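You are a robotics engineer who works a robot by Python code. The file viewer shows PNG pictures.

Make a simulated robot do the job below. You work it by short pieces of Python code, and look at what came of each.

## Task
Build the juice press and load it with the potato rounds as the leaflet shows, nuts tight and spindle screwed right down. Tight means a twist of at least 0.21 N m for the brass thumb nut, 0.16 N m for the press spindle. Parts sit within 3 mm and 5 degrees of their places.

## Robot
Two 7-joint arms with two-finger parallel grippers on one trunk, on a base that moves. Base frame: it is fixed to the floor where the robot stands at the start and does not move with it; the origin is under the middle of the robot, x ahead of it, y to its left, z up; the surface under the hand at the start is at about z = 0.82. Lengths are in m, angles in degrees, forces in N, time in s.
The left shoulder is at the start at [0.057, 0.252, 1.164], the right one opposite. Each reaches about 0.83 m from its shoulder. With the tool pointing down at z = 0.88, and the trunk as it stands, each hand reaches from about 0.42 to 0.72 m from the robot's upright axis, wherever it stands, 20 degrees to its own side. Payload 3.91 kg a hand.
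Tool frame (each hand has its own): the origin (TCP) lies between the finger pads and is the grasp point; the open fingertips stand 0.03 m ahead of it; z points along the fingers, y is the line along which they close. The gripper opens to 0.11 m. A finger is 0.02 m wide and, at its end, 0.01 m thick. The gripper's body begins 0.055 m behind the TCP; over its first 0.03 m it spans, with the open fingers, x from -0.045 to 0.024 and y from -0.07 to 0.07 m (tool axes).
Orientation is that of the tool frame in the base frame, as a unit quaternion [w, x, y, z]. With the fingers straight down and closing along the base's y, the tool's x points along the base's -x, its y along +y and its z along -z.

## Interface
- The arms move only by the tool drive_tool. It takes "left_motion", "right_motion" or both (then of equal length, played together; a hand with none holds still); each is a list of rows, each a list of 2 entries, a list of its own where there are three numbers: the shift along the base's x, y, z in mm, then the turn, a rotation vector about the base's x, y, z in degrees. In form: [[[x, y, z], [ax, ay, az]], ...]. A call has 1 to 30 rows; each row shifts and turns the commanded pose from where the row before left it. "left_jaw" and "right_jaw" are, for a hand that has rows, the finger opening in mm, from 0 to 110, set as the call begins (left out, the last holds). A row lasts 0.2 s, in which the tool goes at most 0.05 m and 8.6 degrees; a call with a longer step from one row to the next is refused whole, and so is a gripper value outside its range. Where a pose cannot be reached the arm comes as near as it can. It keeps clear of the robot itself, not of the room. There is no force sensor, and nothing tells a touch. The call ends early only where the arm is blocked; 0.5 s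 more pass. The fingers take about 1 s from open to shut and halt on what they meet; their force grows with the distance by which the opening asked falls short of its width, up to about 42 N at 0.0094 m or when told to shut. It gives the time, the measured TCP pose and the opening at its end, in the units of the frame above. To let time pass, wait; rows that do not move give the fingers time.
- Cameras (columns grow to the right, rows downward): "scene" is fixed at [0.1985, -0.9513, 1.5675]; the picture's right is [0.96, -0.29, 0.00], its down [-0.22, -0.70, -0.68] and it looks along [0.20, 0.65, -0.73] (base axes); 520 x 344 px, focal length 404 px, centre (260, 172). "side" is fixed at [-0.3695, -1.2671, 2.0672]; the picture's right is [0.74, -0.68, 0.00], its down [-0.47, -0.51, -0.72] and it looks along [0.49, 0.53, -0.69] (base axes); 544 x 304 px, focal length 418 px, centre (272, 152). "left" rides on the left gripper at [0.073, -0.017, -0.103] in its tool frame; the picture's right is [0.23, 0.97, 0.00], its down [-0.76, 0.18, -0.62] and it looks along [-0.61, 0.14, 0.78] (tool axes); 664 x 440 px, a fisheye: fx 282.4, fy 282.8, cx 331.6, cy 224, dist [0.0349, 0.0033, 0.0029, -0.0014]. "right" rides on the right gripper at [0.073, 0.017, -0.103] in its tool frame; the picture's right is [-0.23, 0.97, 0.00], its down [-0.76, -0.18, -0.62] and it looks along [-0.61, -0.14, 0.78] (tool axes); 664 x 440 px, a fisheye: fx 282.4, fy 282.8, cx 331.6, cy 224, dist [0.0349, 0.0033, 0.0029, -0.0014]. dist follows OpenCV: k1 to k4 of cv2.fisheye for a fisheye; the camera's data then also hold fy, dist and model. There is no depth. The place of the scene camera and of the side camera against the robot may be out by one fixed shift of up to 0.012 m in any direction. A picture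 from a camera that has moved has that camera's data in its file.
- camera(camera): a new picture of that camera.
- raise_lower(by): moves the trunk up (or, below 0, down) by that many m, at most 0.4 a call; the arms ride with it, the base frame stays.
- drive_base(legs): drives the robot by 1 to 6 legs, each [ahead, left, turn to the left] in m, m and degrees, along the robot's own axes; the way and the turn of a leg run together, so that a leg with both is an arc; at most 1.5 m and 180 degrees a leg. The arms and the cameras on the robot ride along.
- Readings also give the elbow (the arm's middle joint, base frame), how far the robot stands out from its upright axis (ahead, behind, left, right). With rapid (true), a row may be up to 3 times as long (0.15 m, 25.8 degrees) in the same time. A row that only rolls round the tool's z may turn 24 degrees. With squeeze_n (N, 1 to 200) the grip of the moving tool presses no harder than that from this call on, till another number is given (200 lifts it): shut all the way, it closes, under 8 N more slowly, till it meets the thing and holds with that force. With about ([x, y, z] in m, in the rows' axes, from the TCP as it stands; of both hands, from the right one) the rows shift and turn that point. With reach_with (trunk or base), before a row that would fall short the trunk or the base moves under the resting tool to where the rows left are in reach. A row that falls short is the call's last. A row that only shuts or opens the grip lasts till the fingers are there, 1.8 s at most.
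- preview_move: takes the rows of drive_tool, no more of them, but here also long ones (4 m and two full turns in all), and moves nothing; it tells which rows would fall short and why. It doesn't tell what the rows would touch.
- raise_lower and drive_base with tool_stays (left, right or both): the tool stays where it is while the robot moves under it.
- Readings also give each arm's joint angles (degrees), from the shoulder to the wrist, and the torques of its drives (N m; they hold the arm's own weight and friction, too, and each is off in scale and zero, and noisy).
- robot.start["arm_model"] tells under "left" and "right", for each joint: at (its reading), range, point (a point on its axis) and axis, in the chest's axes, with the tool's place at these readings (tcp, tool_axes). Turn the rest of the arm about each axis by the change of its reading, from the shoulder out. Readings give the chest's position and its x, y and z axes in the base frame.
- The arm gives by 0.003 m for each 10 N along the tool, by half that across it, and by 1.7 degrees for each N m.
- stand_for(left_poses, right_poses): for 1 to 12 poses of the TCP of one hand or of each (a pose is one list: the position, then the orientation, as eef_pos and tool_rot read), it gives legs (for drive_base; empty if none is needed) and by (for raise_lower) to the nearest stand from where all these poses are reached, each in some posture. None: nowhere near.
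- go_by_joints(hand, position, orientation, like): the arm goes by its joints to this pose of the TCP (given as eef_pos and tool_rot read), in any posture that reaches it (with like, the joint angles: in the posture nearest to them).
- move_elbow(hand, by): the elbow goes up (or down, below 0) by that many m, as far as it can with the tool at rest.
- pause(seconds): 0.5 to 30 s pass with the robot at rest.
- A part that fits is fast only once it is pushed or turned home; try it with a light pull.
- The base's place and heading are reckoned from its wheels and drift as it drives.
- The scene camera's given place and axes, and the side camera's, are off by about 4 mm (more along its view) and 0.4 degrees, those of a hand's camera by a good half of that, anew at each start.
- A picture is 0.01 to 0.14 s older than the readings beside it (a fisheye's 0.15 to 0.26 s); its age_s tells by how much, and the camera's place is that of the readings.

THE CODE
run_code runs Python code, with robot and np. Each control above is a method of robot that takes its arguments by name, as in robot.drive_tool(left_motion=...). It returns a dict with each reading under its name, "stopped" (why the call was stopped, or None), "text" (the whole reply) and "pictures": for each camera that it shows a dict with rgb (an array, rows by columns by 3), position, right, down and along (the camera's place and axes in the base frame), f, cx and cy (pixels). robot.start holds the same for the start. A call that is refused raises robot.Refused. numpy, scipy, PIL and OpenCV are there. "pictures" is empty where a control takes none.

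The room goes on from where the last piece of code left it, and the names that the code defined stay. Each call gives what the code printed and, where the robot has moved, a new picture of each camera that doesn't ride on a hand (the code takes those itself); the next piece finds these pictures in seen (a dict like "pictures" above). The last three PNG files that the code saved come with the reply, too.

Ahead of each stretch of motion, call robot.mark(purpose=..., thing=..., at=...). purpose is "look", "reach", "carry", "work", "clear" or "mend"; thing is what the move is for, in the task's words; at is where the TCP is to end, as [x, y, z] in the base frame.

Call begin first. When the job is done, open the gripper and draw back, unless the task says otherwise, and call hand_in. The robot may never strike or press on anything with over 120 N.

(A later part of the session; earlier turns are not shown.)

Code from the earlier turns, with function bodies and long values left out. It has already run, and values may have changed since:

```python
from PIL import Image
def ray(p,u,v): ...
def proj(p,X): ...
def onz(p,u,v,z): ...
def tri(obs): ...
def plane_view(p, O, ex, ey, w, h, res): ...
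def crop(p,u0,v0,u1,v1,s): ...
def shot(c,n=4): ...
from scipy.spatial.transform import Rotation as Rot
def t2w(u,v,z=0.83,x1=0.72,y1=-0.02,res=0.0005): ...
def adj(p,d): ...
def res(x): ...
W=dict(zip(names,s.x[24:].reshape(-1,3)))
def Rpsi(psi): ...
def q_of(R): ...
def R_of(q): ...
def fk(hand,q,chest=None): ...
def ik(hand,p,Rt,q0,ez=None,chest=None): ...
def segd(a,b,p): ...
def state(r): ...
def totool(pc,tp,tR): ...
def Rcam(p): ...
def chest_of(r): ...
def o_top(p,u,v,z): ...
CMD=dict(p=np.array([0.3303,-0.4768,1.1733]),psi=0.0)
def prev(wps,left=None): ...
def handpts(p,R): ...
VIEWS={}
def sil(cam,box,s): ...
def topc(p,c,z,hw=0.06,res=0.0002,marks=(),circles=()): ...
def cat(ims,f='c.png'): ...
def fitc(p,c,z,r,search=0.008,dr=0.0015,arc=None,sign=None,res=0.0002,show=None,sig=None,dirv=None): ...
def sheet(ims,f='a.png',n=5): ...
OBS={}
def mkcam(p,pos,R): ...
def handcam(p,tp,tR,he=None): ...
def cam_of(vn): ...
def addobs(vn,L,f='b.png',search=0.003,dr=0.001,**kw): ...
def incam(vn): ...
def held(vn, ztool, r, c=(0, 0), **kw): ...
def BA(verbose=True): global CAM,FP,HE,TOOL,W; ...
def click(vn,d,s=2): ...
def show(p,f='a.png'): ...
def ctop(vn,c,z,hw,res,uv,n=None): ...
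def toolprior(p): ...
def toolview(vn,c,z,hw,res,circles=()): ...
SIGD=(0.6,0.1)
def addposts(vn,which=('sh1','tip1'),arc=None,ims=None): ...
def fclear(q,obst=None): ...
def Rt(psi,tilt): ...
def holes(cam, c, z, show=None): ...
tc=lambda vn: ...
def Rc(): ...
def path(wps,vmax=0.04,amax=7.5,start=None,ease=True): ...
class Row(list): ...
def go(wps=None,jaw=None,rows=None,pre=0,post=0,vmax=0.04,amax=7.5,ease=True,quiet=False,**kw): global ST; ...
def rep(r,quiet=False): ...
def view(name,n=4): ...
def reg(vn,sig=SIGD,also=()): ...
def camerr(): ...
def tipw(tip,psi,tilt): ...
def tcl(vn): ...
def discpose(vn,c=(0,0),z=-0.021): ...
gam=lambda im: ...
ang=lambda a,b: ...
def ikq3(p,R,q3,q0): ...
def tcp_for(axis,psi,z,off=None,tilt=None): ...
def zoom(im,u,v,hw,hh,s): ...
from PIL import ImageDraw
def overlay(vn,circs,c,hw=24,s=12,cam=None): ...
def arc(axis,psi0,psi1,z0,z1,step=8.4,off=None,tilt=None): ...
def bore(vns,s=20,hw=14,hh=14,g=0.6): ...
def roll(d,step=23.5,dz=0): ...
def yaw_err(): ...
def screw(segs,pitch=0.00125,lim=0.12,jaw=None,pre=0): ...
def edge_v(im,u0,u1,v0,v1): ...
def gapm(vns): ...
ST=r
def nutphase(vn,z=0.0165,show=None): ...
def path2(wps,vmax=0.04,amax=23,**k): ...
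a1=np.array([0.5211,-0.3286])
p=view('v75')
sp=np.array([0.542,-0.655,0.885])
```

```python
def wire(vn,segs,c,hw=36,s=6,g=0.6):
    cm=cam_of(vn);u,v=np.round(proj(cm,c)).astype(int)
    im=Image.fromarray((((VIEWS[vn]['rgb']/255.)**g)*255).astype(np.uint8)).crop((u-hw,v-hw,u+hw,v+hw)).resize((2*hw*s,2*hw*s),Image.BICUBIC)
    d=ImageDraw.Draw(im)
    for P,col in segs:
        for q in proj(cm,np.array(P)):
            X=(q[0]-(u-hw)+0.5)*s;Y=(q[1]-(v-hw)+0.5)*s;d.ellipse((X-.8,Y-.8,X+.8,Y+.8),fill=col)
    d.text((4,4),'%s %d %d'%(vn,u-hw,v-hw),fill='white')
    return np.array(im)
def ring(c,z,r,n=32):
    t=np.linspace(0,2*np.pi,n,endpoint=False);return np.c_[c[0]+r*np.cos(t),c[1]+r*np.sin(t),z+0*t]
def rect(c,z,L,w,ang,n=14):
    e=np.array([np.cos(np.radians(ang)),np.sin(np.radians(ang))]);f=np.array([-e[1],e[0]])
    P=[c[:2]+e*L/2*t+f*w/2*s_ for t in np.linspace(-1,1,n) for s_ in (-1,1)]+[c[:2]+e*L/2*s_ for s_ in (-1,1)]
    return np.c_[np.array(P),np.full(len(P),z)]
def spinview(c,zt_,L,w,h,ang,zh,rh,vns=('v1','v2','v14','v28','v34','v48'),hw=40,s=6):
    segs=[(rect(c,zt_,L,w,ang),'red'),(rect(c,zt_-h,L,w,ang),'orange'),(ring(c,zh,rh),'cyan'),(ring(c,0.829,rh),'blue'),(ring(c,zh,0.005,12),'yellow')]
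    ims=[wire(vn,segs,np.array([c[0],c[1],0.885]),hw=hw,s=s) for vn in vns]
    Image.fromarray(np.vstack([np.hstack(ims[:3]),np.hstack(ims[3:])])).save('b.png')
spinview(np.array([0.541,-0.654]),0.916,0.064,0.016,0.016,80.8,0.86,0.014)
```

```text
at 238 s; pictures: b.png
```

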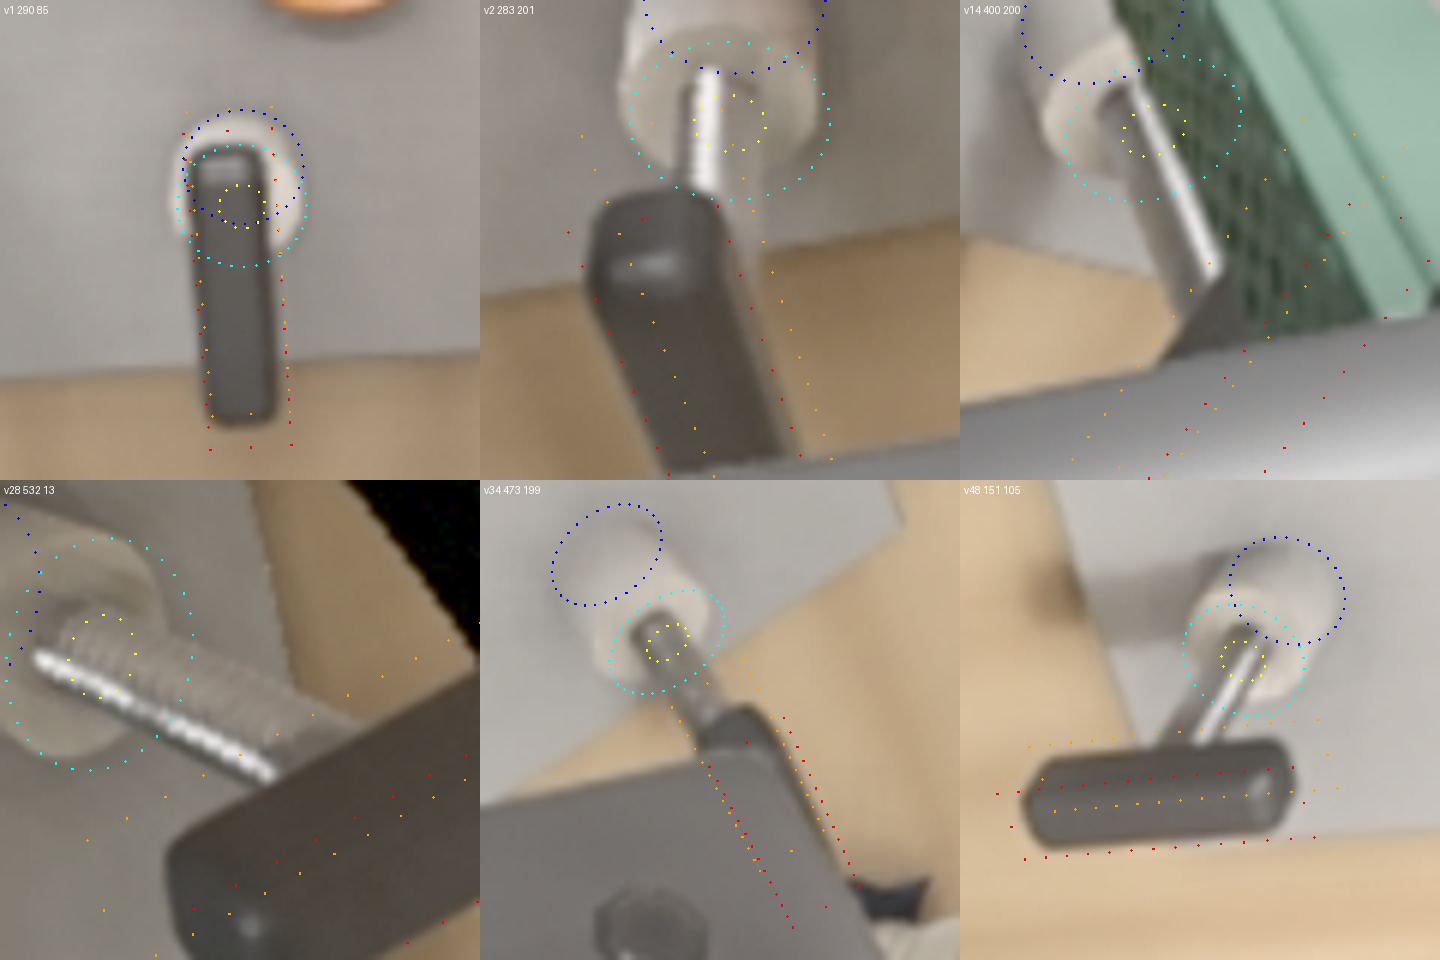

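```python
def tri2(obs):
    A=np.zeros((3,3));b=np.zeros(3)
    for vn,(u,v) in obs.items():
        cm=cam_of(vn);d=ray(cm,u,v);d=d/np.linalg.norm(d);M=np.eye(3)-np.outer(d,d);A+=M;b+=M@cm['position']
    X=np.linalg.solve(A,b)
    print(X,{vn:np.round(proj(cam_of(vn),X)-np.array(uv),1).tolist() for vn,uv in obs.items()});return X
Hc=tri2({'v2':(283+240/6-.5,201+98/6-.5),'v34':(473+170/6-.5,199+154/6-.5),'v48':(151+285/6-.5,105+165/6-.5),'v28':(532+62/6-.5,13+166/6-.5),'v1':(290+235/6-.5,85+195/6-.5)})
spinview(Hc[:2],0.916,0.056,0.014,0.016,80.8,Hc[2],0.0145)
```

```text
[ 0.5397 -0.6537  0.854 ] {'v2': [0.3, 0.3], 'v34': [0.1, -0.9], 'v48': [1.0, -0.5], 'v28': [1.9, 1.1], 'v1': [0.2, 0.6]}
at 238 s; pictures: b.png
```

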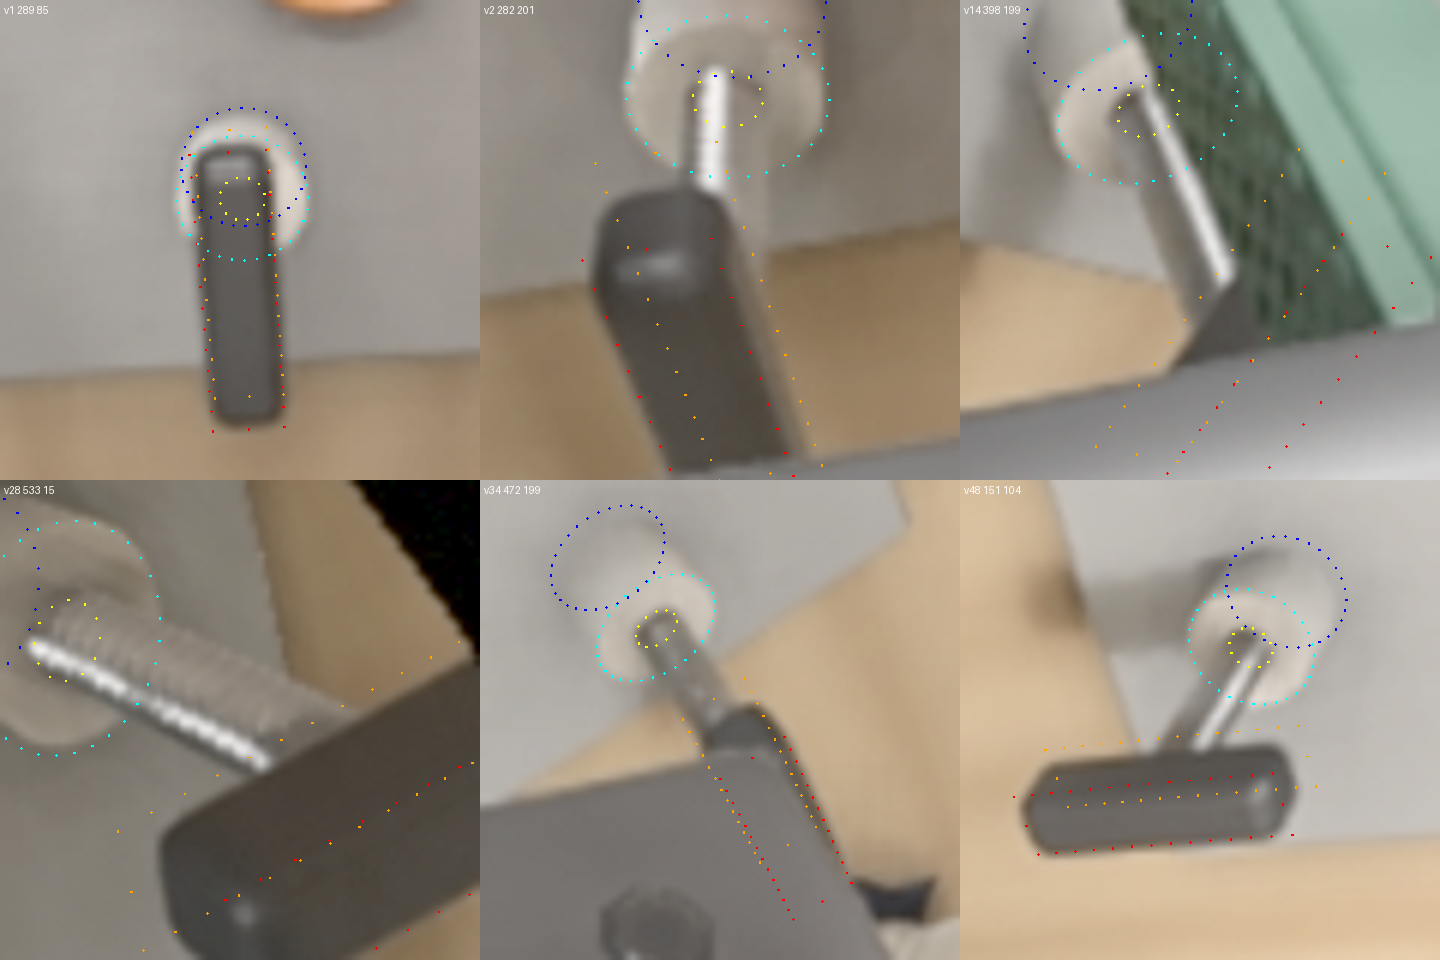

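```python
sp=np.array([0.5400,-0.6538])
rows=path([(a1[0],a1[1],1.085,-105),(0.523,-0.40,1.108,-85),(0.535,-0.58,1.095,-40),(sp[0],sp[1],1.03,-16),(sp[0],sp[1],0.965,-9.2)],vmax=0.035,amax=7.7)
pv=robot.preview_move(right_motion=[list(x) for x in rows])['text'];print(len(rows),pv)
if pv.startswith('every'):
    robot.mark(purpose='reach',thing='press spindle',at=[sp[0],sp[1],0.965])
    go(rows=rows,jaw=74,pre=2,post=2)
    p=view('v76');show(p)
```

```text
16 every row is in reach
t 242.9 cmd [ 0.54   -0.6538  0.965 ] -9.2 0.0 err mm [-2.   0.2 -1.8] deg [-0.1  0.1  0. ] open 0.0736 
  q [118.5, 65.4, -98.9, 67.3, -86.4, 86.4, -169.2] tq [15.43, -1.2, 7.06, -0.44, -0.3, -0.11, -0.03] elb [0.2314, -0.6309, 1.1732] chest z 1.1731
at 243 s; pictures: scene, side, a.png
```

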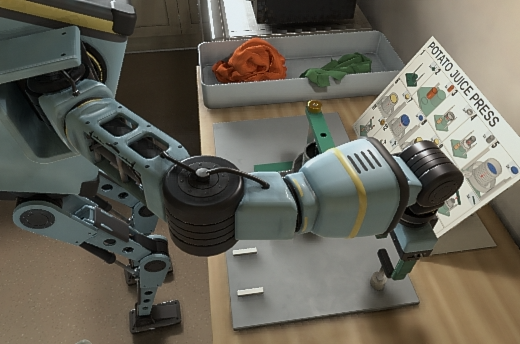

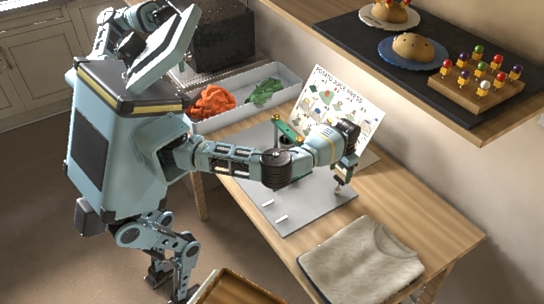

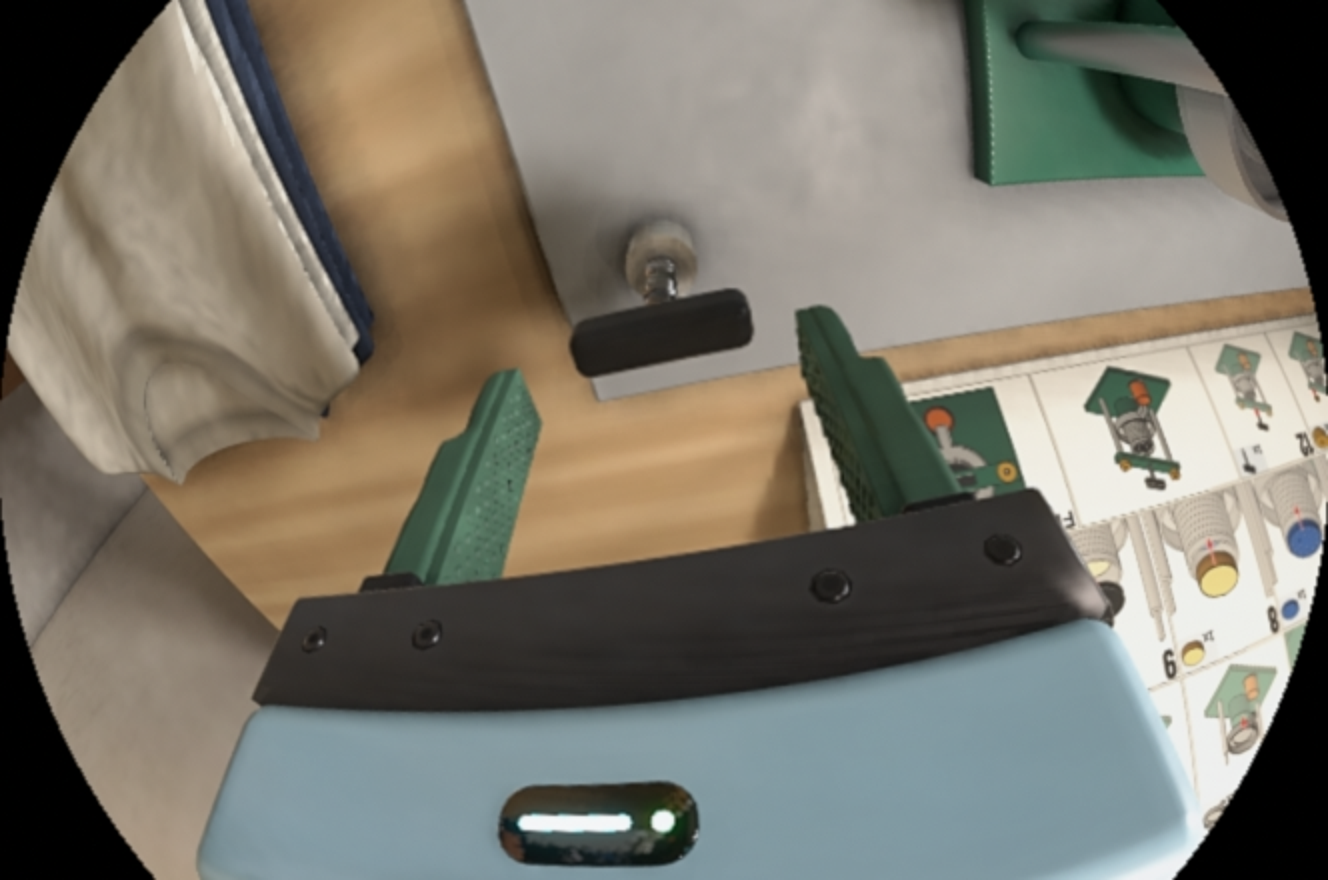

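```python
vn='v76'
click(vn,{'bFR':(992,184)});reg(vn)
c=cam_of(vn)
def spinseg(c0,zt_,L=0.056,w=0.014,h=0.014,ang=80.8): return [(rect(c0,zt_,L,w,ang,24),'red'),(rect(c0,zt_-h,L,w,ang,24),'orange'),(ring(c0,0.854,0.0145),'cyan'),(ring(c0,0.854,0.005,16),'yellow')]
Image.fromarray(wire(vn,spinseg(sp,0.9165),np.array([sp[0],sp[1],0.895]),hw=56,s=10,g=0.5)).save('b.png')
ims=[];print(fitc(c,sp,0.854,0.0145,search=0.003,dr=0.001,show=ims,res=0.0001));cat(ims)
```

```text
HE [ 1.95  1.3   0.75 -0.03 -0.03 -0.07] +- [0.25 0.16 1.12 0.04 0.05 0.05] finger [ 9.6 29.2  0.6] [0.1 1.2 0.2] base [0.26 0.19 0.01] cost 141.0 282
v76 [ 0.3  -0.75 -0.27 -0.06 -0.02 -0.02] rms 0.6 []
v76 tool-cmd [-0.9 -0.1 -1.5] [-0.19  0.11 -0.03]
(array([ 0.5402, -0.6548,  0.854 ]), np.float64(0.014171451160728687))
at 243 s; pictures: b.png, c.png
```

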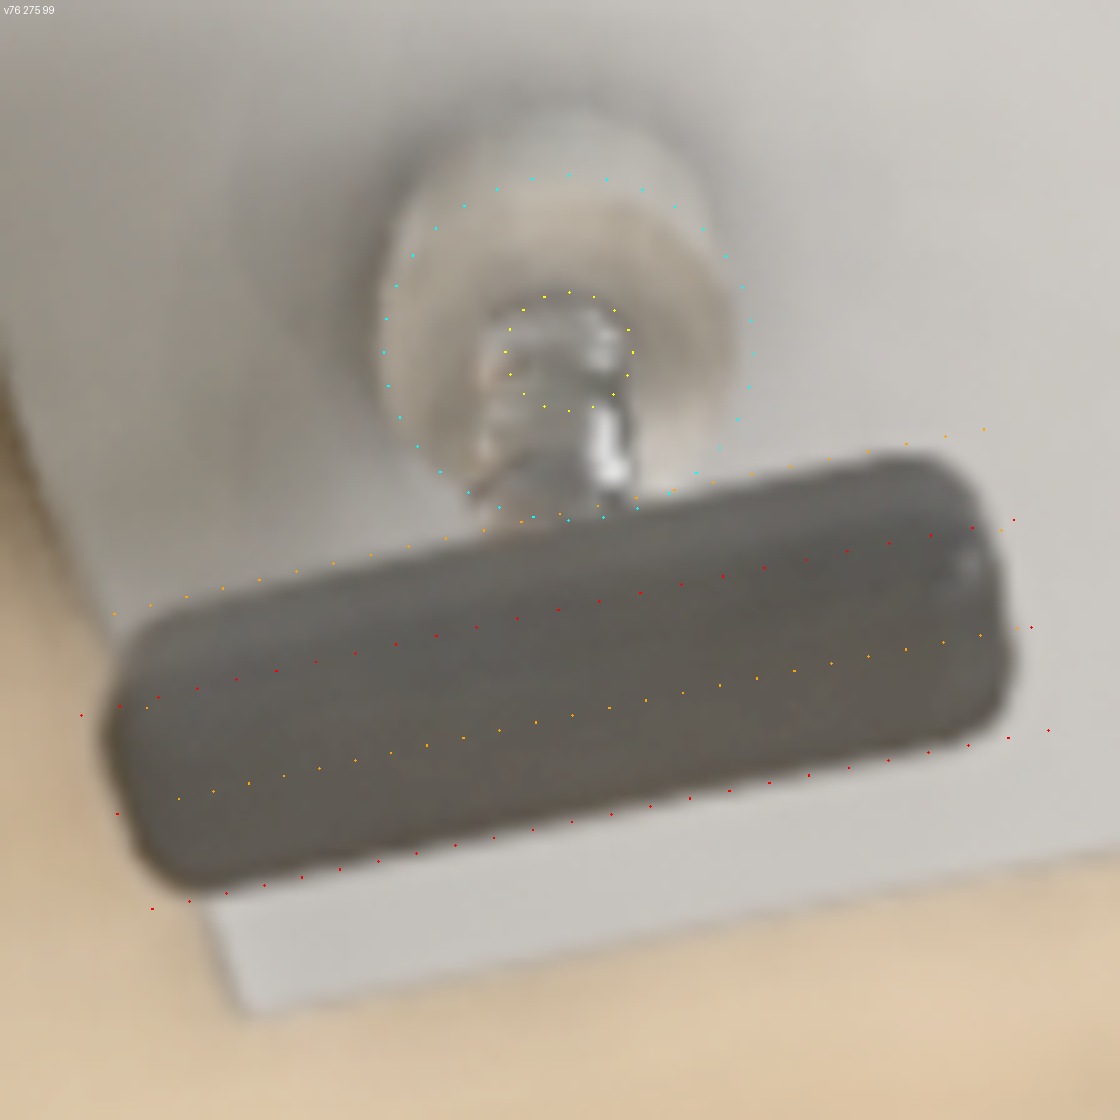

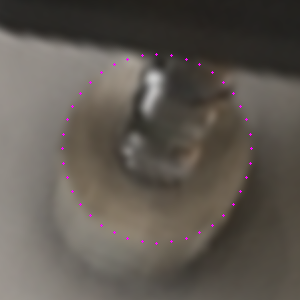

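```python
gS=np.array([0.5408,-0.6543])
robot.mark(purpose='reach',thing='press spindle',at=[gS[0],gS[1],0.9225])
go([(gS[0],gS[1],0.9225,-9.2)],vmax=0.016,jaw=66,post=2)
p=view('v77')
def toolwire(vn,segs,c,hw=70,s=8,g=0.5):
    CAM['tmp']=handcam(VIEWS[vn],np.zeros(3),Rpsi(0));VIEWS['tmp']=VIEWS[vn]
    im=wire('tmp',segs,np.array(c),hw=hw,s=s,g=g);del CAM['tmp'],VIEWS['tmp'];return im
def spintool(c0,zt_,tip=None,ang=90):
    s_=[(rect(np.array(c0),-zt_,0.055,0.0135,ang,24),'red'),(rect(np.array(c0),-zt_-0.0135,0.055,0.0135,ang,24),'orange')]
    return s_
Image.fromarray(toolwire('v77',spintool((0,0),0.0045)+[(ring((0,0),-0.067,0.0143),'cyan'),(ring((0,0),-0.067,0.0055,16),'yellow')],(0,0,-0.025))).save('b.png')
```

```text
t 244.2 cmd [ 0.5408 -0.6543  0.9225] -9.2 0.0 err mm [ 0.2 -0.3 -3.1] deg [-0.1  0.1  0. ] open 0.0658 
  q [113.4, 64.5, -99.2, 65.7, -86.2, 81.2, -169.9] tq [15.1, 0.25, 6.54, -0.31, -0.31, -0.18, -0.08] elb [0.2365, -0.6291, 1.1554] chest z 1.1731
at 244 s; pictures: scene, side, b.png
```

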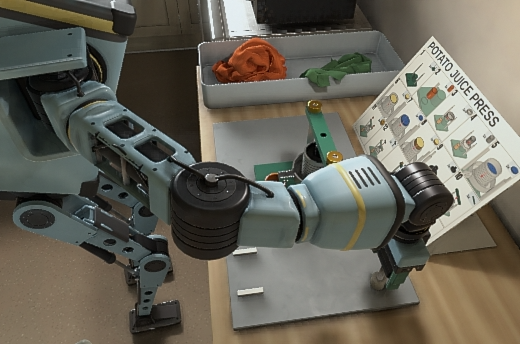

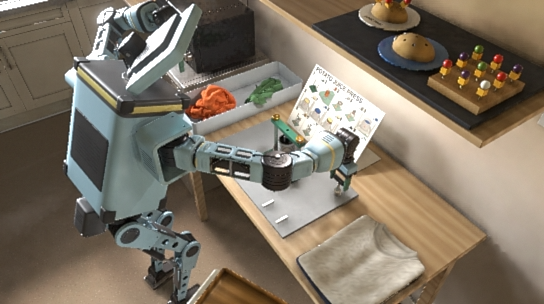

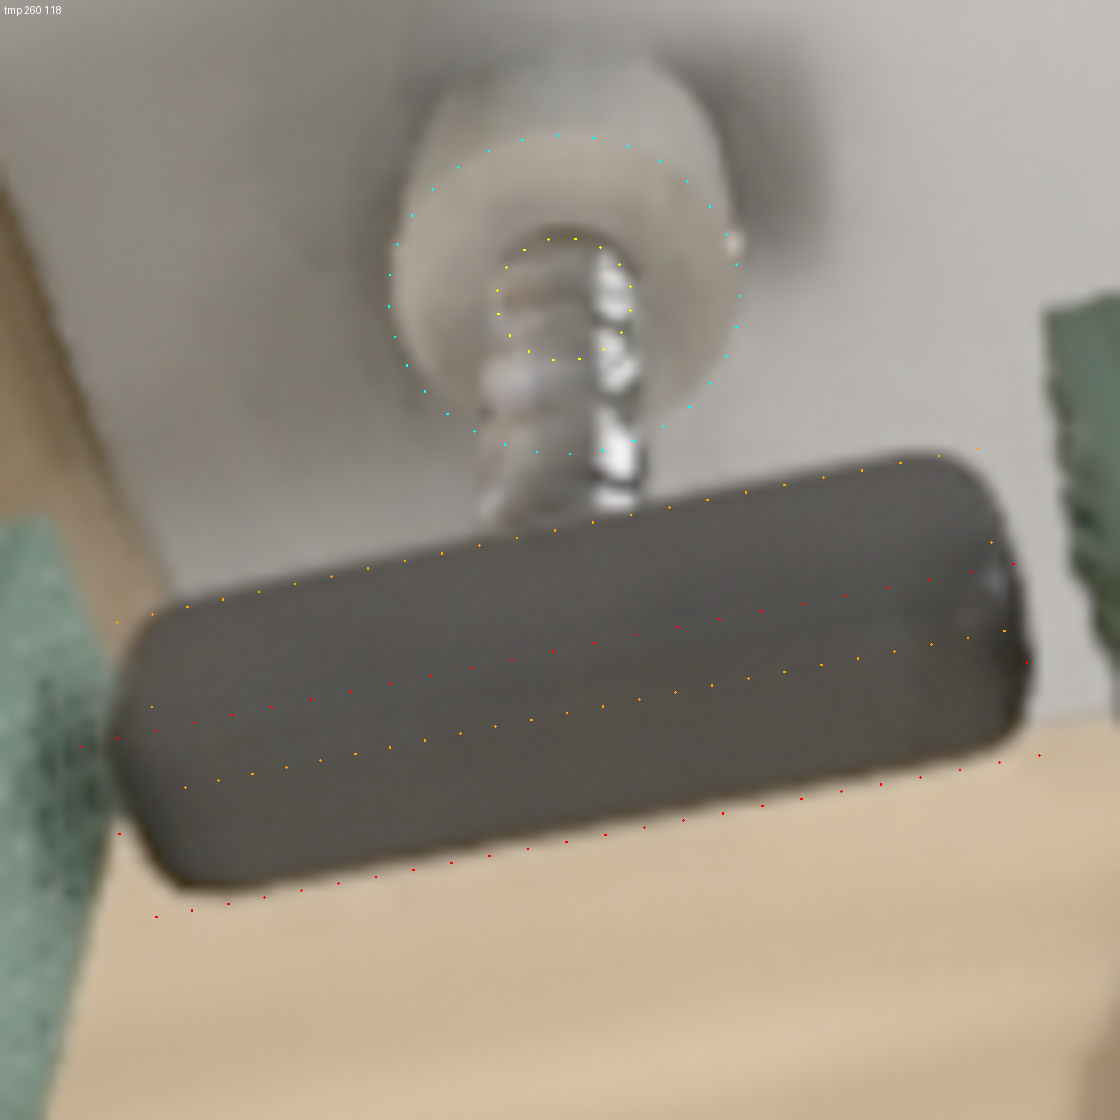

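```python
go(rows=[],jaw=47,pre=3)
bh=W['bh'][:2].copy()
rows=path([(gS[0],gS[1],0.94,-9.2),(gS[0],gS[1],0.96,-9.2)],vmax=0.012,ease=False)
rows+=path([(gS[0],gS[1],1.03,-10),(0.535,-0.61,1.135,-8),(0.516,-0.48,1.155,10),(bh[0],bh[1]-0.008,1.145,24),(bh[0],bh[1],1.125,26)],vmax=0.035,amax=7.7,start=(gS[0],gS[1],0.96,-9.2))
pv=robot.preview_move(right_motion=[list(x) for x in rows])['text'];print(len(rows),pv)
if pv.startswith('every') and ST['right_opening']>0.05:
    robot.mark(purpose='carry',thing='press spindle',at=[bh[0],bh[1],1.125])
    go(rows=rows,post=2)
    p=view('v78');show(p)
```

```text
t 245.2 cmd [ 0.5408 -0.6543  0.9225] -9.2 0.0 err mm [ 0.1 -0.4 -3. ] deg [-0.1  0.1  0. ] open 0.0557 
  q [113.4, 64.5, -99.2, 65.7, -86.2, 81.2, -169.9] tq [15.07, -0.55, 6.79, -0.71, -0.25, -0.18, -0.08] elb [0.2365, -0.6291, 1.1554] chest z 1.1731
17 every row is in reach
t 249.1 cmd [ 0.5092 -0.4055  1.125 ] 26.0 0.0 err mm [-0.1 -0.1 -2. ] deg [0.1 0.  0. ] open 0.0557 
  q [132.0, 53.8, -89.8, 96.8, -77.4, 103.4, -161.5] tq [15.71, -2.38, 7.82, -1.63, -0.21, -0.23, -0.09] elb [0.2759, -0.592, 1.2342] chest z 1.1752
at 249 s; pictures: scene, side, a.png
```

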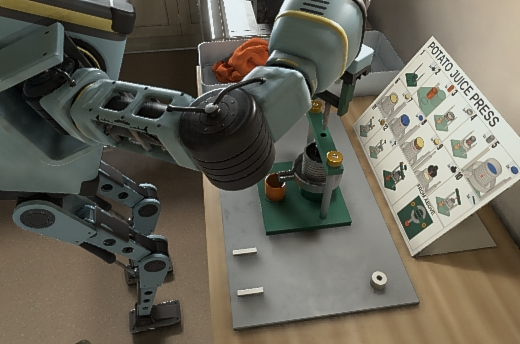

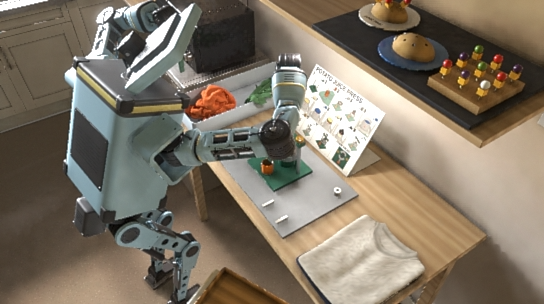

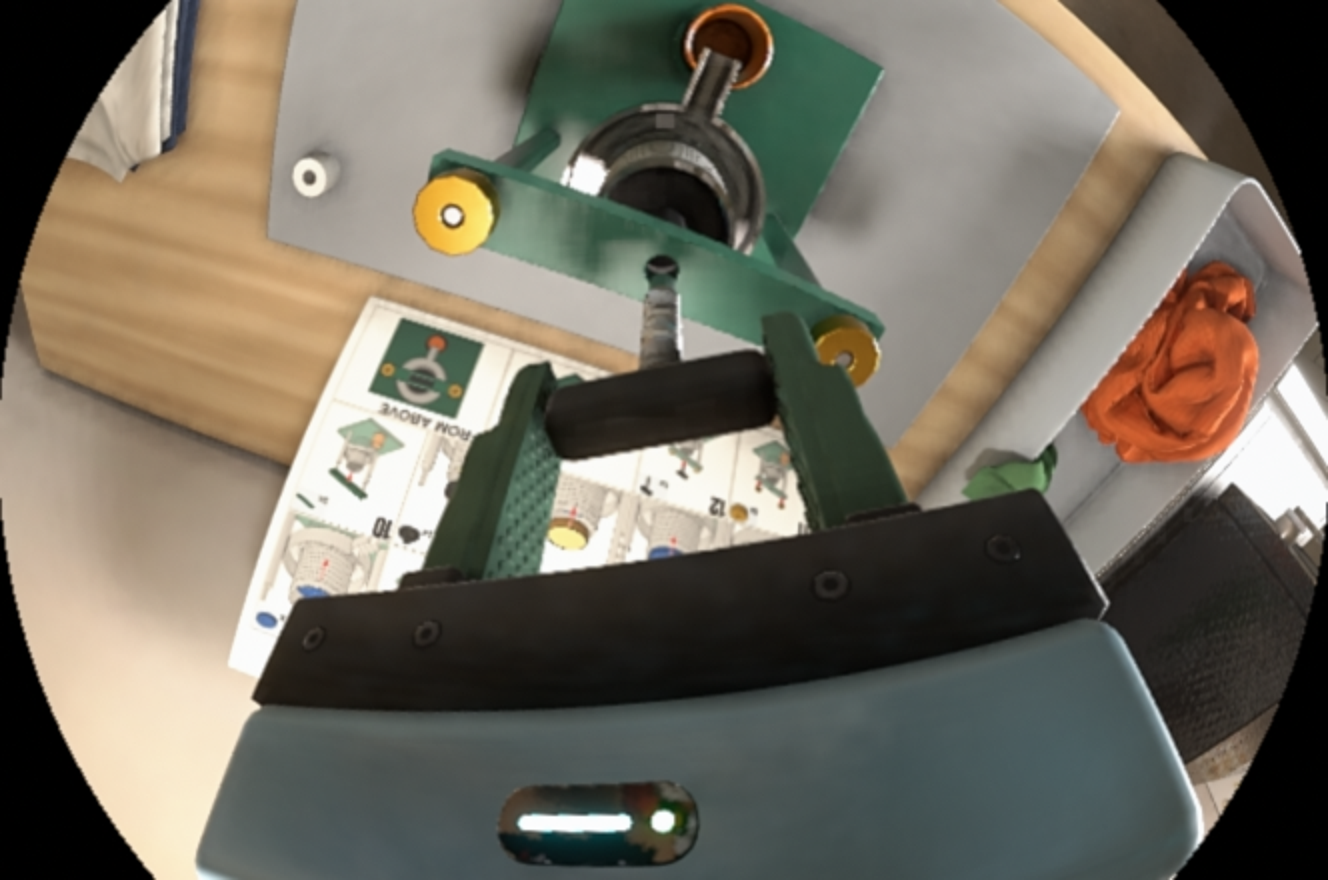

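```python
vn='v78'
ims=addposts(vn,('tip2','tip1'))
OBS.pop((vn,'tip1'))
click(vn,{'bNL':(883,69),'matNL':(1118,111)})
c=cam_of(vn)
X,rr=fitc(c,W['tip2'],1.0353,0.0147,search=0.003,dr=0.0008,show=ims,res=0.0001);print('nutB top',X,rr)
X,rr=fitc(c,W['bh'],1.019,0.0063,search=0.002,dr=0.0006,show=ims,res=0.00007,arc=[(100,310)]);print('bh',X,rr);OBS[vn,'bh']=proj(c,X)
cat(ims);reg(vn)
tp,tR=TOOL[vn];print(tp,W['bh'])
segs=spintool((0,0),0.004)+[(ring((0,0),-z,0.0055,24),col) for z,col in ((0.05,'yellow'),(0.07,'cyan'),(0.085,'magenta'))]
h=Rot.from_euler('z',-26,degrees=True).apply(W['bh']-tp);print('hole in level frame',h)
segs+=[(ring(h,h[2],0.0063,24),'lime')]
Image.fromarray(toolwire(vn,segs,(0,0,-0.05),hw=45,s=13,g=0.7)).save('b.png')
```

```text
tip2 [ 0.4962 -0.4825  1.0353] [-0.5  0.3] 3.19
tip1 [ 0.521  -0.3286  1.0349] [-0.2  1. ] 2.82
nutB top [ 0.4966 -0.4828  1.0353] 0.014788930103500549
bh [ 0.509  -0.4051  1.019 ] 0.006485989657717506
HE [ 1.96  1.3   0.76 -0.03 -0.03 -0.08] +- [0.25 0.16 1.12 0.03 0.05 0.05] finger [ 9.6 29.3  0.7] [0.1 1.2 0.2] base [0.34 0.25 0.01] cost 143.1 286
v78 [ 0.15 -0.31  0.04 -0.05  0.02  0.08] rms 0.39 [('matNL', [0.3, -0.9])]
v78 tool-cmd [-0.2 -0.1 -2.5] [-0.01 -0.11  0.08]
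[ 0.5091 -0.4057  1.1225] [ 0.5092 -0.4055  1.0188]
hole in level frame [ 0.0002  0.0001 -0.1037]
at 249 s; pictures: c.png, b.png
```

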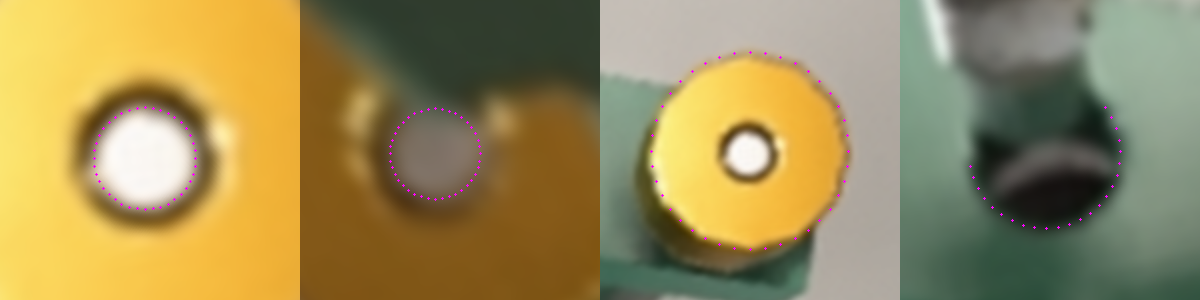

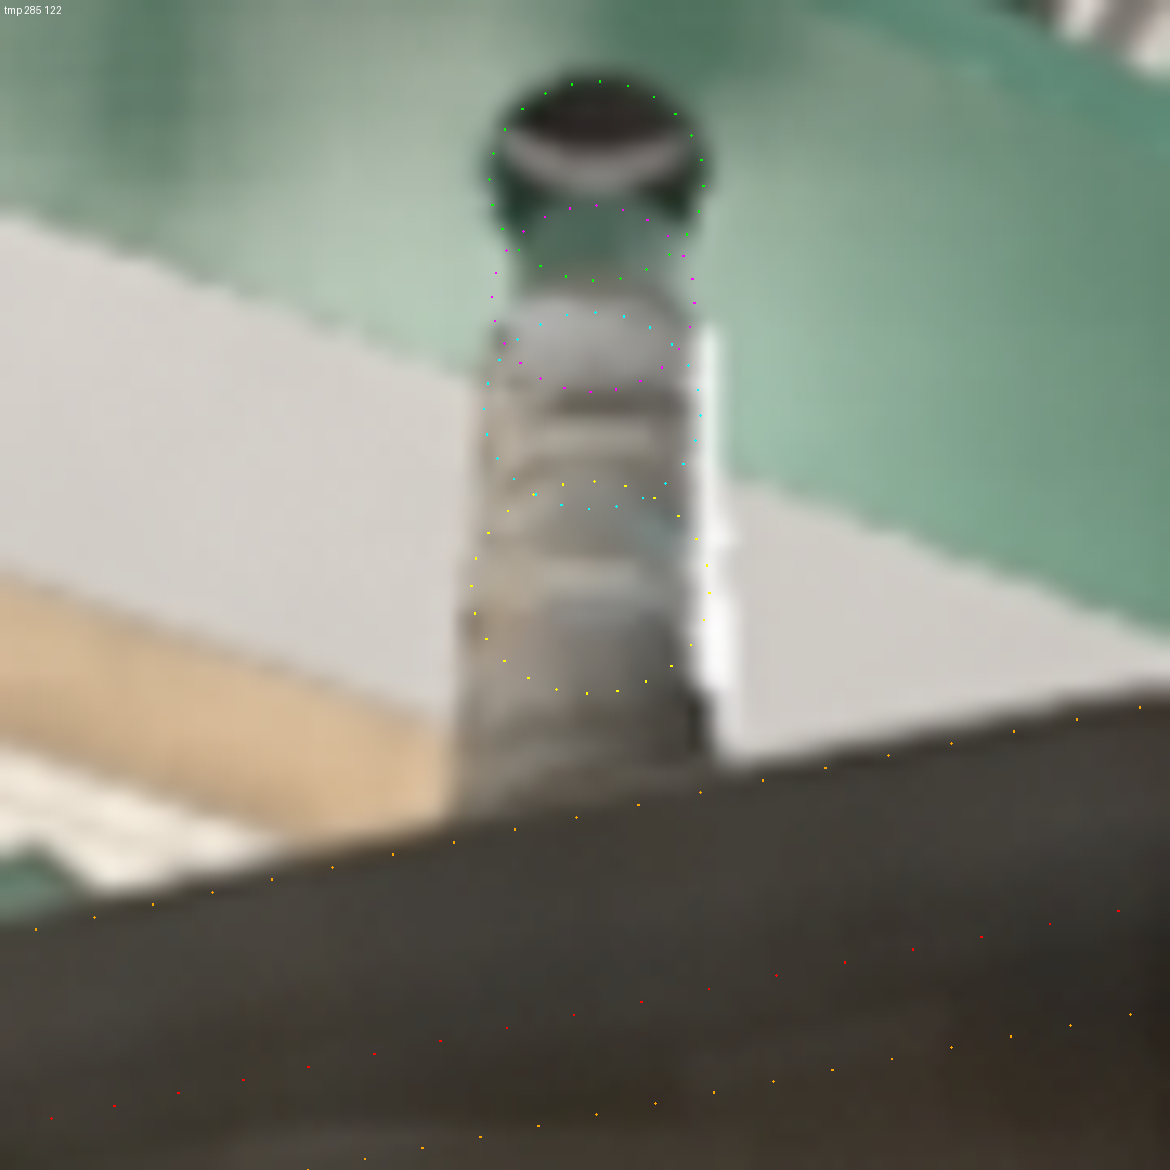

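```python
a0=np.array([0.5093,-0.4053])
robot.mark(purpose='carry',thing='press spindle',at=[a0[0],a0[1],1.087])
T0=15.6
for z in (1.104,1.098,1.092,1.087):
    go([(a0[0],a0[1],z,26)],vmax=0.005 if z>1.1 else 0.003)
    if T0-ST['right_joint torques'][0]>1.1: break
p=view('v79');Image.fromarray(np.hstack([zoom(VIEWS[v]['rgb'],331,170,45,50,8) for v in ('v78','v79')])).save('b.png')
```

```text
t 250.7 cmd [ 0.5093 -0.4053  1.104 ] 26.0 0.0 err mm [-0.5  0.7 -1.1] deg [ 0.1 -0.1  0. ] open 0.0557 
  q [129.9, 54.7, -90.2, 98.6, -78.8, 101.2, -161.1] tq [15.43, -2.05, 7.77, -1.29, -0.27, -0.23, -0.11] elb [0.2753, -0.595, 1.2231] chest z 1.1751
t 252.0 cmd [ 0.5093 -0.4053  1.098 ] 26.0 0.0 err mm [-0.6 -1.2 -3.1] deg [0.1 0.  0. ] open 0.0557 
  q [129.2, 55.1, -90.4, 98.9, -79.3, 100.6, -161.1] tq [16.38, -2.65, 8.1, -1.56, -0.17, -0.1, -0.13] elb [0.2732, -0.5962, 1.2239] chest z 1.1752
t 253.1 cmd [ 0.5093 -0.4053  1.092 ] 26.0 0.0 err mm [ 0.8  0.7 -1.3] deg [ 0.1 -0.1  0. ] open 0.0557 
  q [130.5, 55.1, -92.3, 99.2, -78.9, 99.4, -161.2] tq [15.3, -1.22, 7.43, -1.47, -0.3, 0.28, -0.1] elb [0.2742, -0.5982, 1.223] chest z 1.172
t 254.0 cmd [ 0.5093 -0.4053  1.087 ] 26.0 0.0 err mm [0.8 0.7 3.7] deg [ 0.1 -0.1  0. ] open 0.0557 
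  q [130.3, 55.0, -92.2, 99.0, -79.0, 99.4, -161.3] tq [11.22, -2.45, 4.66, -0.87, -0.07, 0.3, -0.11] elb [0.272, -0.5992, 1.2227] chest z 1.1719
at 254 s; pictures: scene, side, b.png
```

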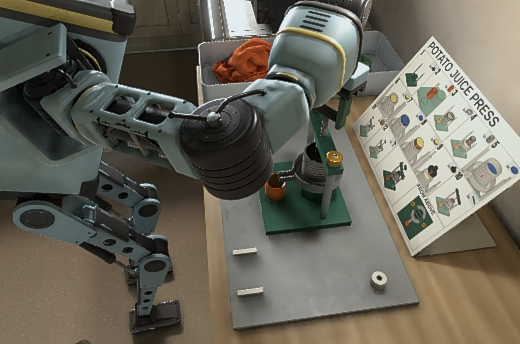

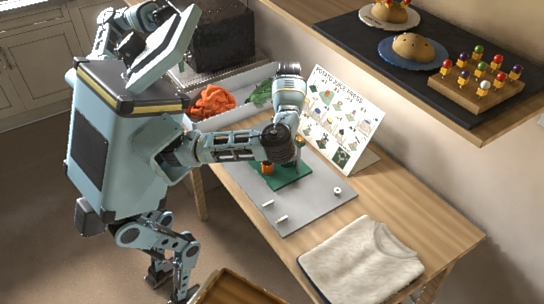

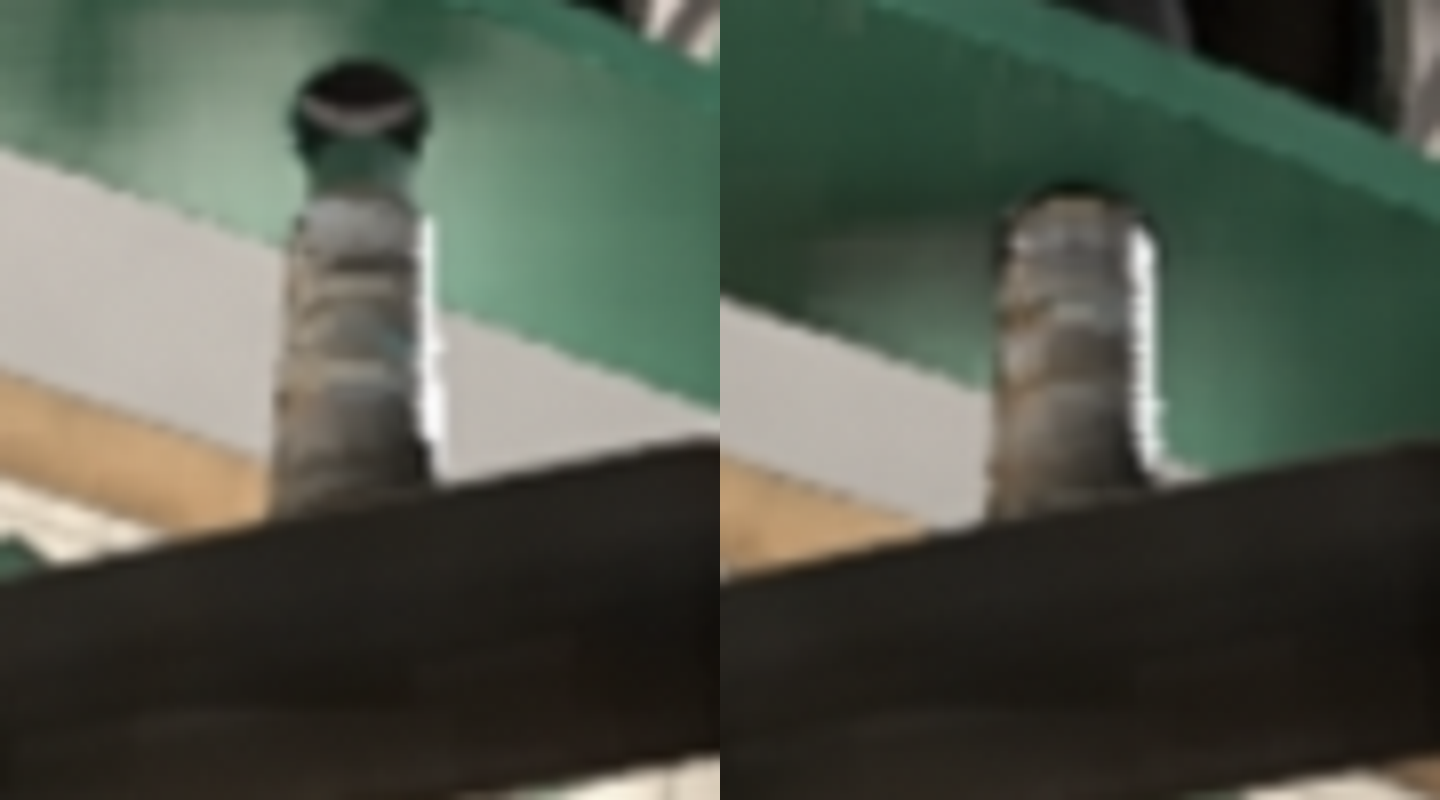

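```python
print(ST["right joints allow a turn about the tool's z of"])
pv=robot.preview_move(right_motion=roll(-330))['text'];print(pv)
if pv.startswith('every'):
    robot.mark(purpose='work',thing='press spindle',at=CMD['p'].tolist())
    go(rows=roll(-330),post=1)
    p=view('v80');show(p)
```

```text
[340.0, -10.0]
every row is in reach
t 257.5 cmd [ 0.5093 -0.4053  1.087 ] -304.0 0.0 err mm [-0.3  0.4  1.3] deg [ 0.1 -0.1 -0.1] open 0.0557 
  q [143.8, 53.4, -111.5, 99.3, -72.4, 90.2, 166.6] tq [13.61, -3.98, 5.72, -2.13, -0.38, 0.24, -0.03] elb [0.2646, -0.5924, 1.2639] chest z 1.1744
at 257 s; pictures: scene, side, a.png
```

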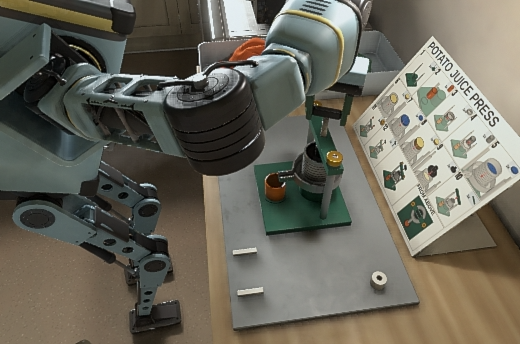

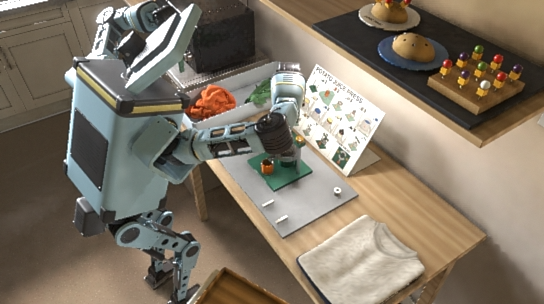

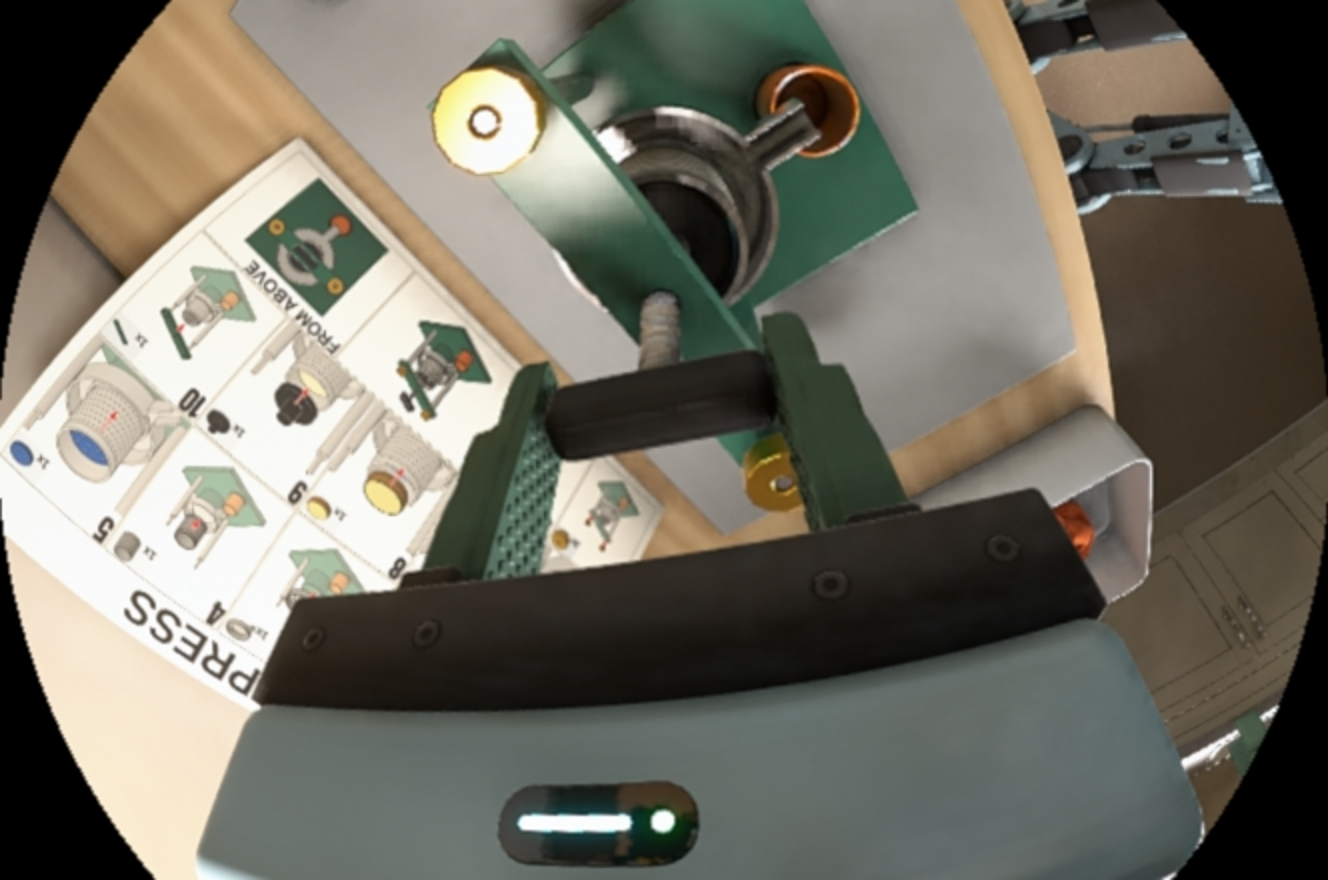

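```python
def handz(vn):
    # fit the hand's height from nut B's top ring, using the known axis through the hole
    cm=handcam(VIEWS[vn],np.zeros(3),Rpsi(0));psi=VIEWS[vn]['cmd'][1]
    h=Rot.from_euler('z',-psi,degrees=True).apply(W['tip2']-W['bh']);z0=1.0353-(VIEWS[vn]['cmd'][0][2])
    X,rr=fitc(cm,h,z0,0.0147,search=0.004,dr=0.0008,res=0.0001)
    d=X-cm['position'];ss=np.linspace(0.9,1.1,2001);P=cm['position']+ss[:,None]*d
    k=np.argmin(np.abs(np.hypot(P[:,0],P[:,1])-np.hypot(h[0],h[1])))
    return np.round(X*1000,1),round(rr*1000,2),'z by size',round(1.0353-(cm['position'][2]+d[2]*0.01475/rr),4)
for vn in ('v79','v80'):
    print(vn,handz(vn))
    ims=addposts(vn,('tip2',))
for vn,cl in (('v80',{'bNL':(917,211),'matNL':(1075,350),'matFL':(727,533)}),):
    click(vn,cl);reg(vn,sig=SIGD);print(TOOL[vn][0])
show(VIEWS['v79']);print(SIGD)
```

```text
v79 (array([-46.5, -62.7, -51.7]), np.float64(14.5), 'z by size', np.float64(1.0897))
tip2 [ 0.4959 -0.4822  1.0352] [-0.7  0.6] 3.2
v80 (array([-73. , -30.3, -51.7]), np.float64(14.15), 'z by size', np.float64(1.0935))
tip2 [ 0.4935 -0.4824  1.0352] [-3.   0.4] 3.4
HE [ 2.03  1.24  0.8  -0.04 -0.02 -0.1 ] +- [0.25 0.16 1.12 0.03 0.05 0.05] finger [ 9.6 29.5  0.7] [0.1 1.2 0.2] base [ 0.59  0.32 -0.01] cost 184.4 291
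v80 [ 0.34 -0.37  0.42 -0.07  0.13  0.34] rms 2.52 [('tip2', [-1.0, 2.4]), ('bNL', [0.1, -3.3]), ('matNL', [2.2, -4.7]), ('matFL', [2.3, 0.3])]
v80 tool-cmd [ 0.  -0.1  0.8] [ 0.09 -0.03  0.34]
[ 0.5093 -0.4054  1.0878]
(0.6, 0.1)
at 257 s; pictures: a.png
```

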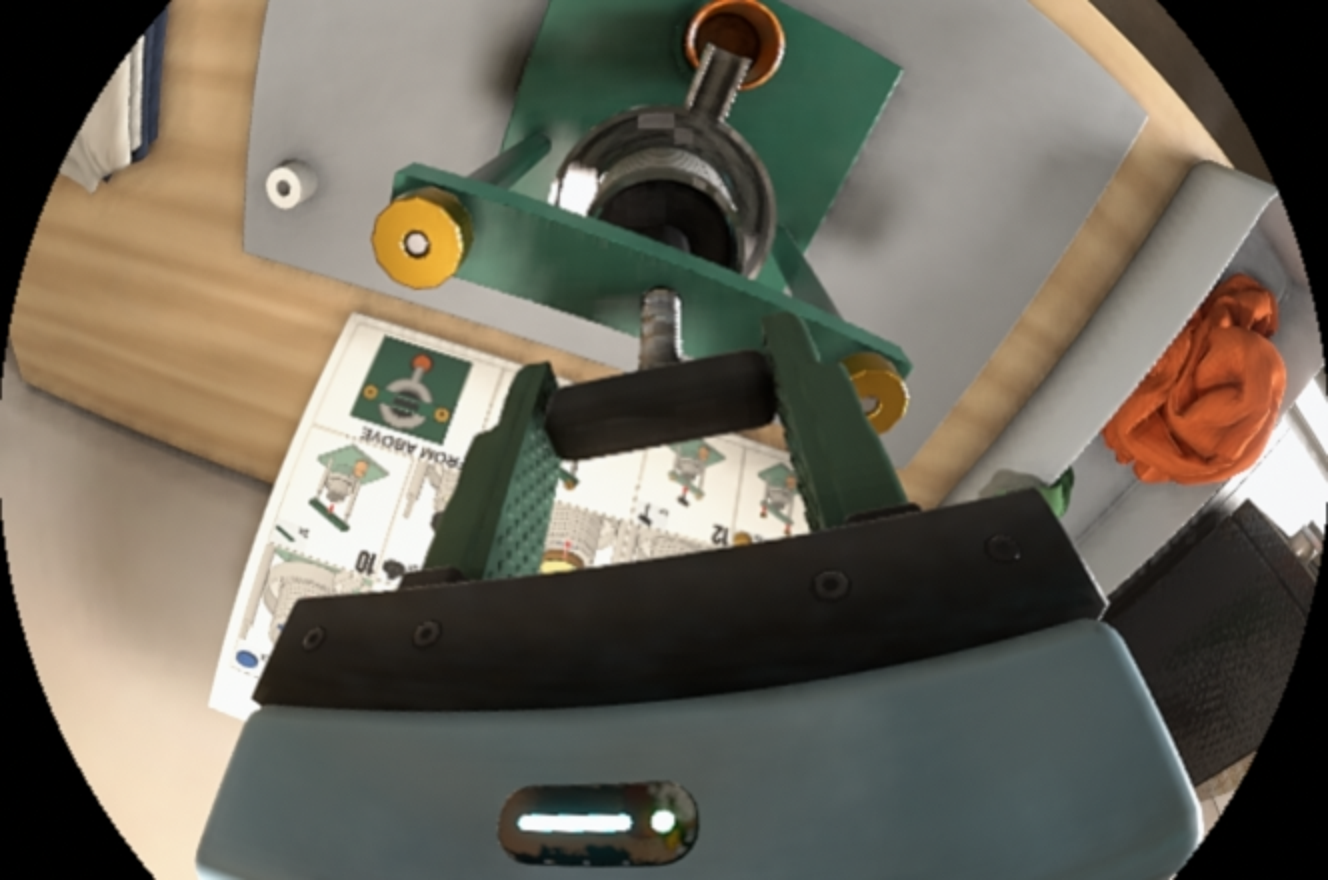

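```python
for k in [k for k in OBS if k[0]=='v80']: OBS.pop(k)
CAM.pop('v80',None);TOOL.pop('v80',None)
def regrip(back=270,dz=0,name=None):
    robot.mark(purpose='reach',thing='press spindle',at=(CMD['p']+[0,0,dz]).tolist())
    go(rows=[],jaw=68,pre=1,quiet=True)
    if ST['right_opening']<0.063: go(rows=[],pre=1,quiet=True)
    print('open',ST['right_opening'],'t',ST['clock'])
    assert ST['right_opening']>0.063
    go(rows=roll(back,dz=dz),post=1 if name else 0,quiet=True)
    if name: return view(name)
def closeon(j,w):
    go(rows=[],jaw=j,pre=1,quiet=True)
    if ST['right_opening']>w+0.002: go(rows=[],pre=1,quiet=True)
    print('shut',ST['right_opening'],'t',ST['clock'])
p=regrip(name='v81');rep(ST);show(p)
Image.fromarray(toolwire('v81',spintool((0,0),0.003,ang=0),(0,0,-0.015),hw=70,s=8)).save('b.png')
```

```text
open 0.0683 t 258.5
t 261.3 cmd [ 0.5093 -0.4053  1.087 ] -34.0 0.0 err mm [-1.5 -2.6 -1.8] deg [ 0.  -0.3  0.3] open 0.0683 
  q [131.5, 55.5, -94.3, 99.7, -78.6, 98.0, -101.6] tq [15.21, -2.67, 7.54, -1.5, -0.26, -0.24, 0.0] elb [0.2718, -0.599, 1.2268] chest z 1.1719
at 261 s; pictures: scene, side, a.png, b.png
```

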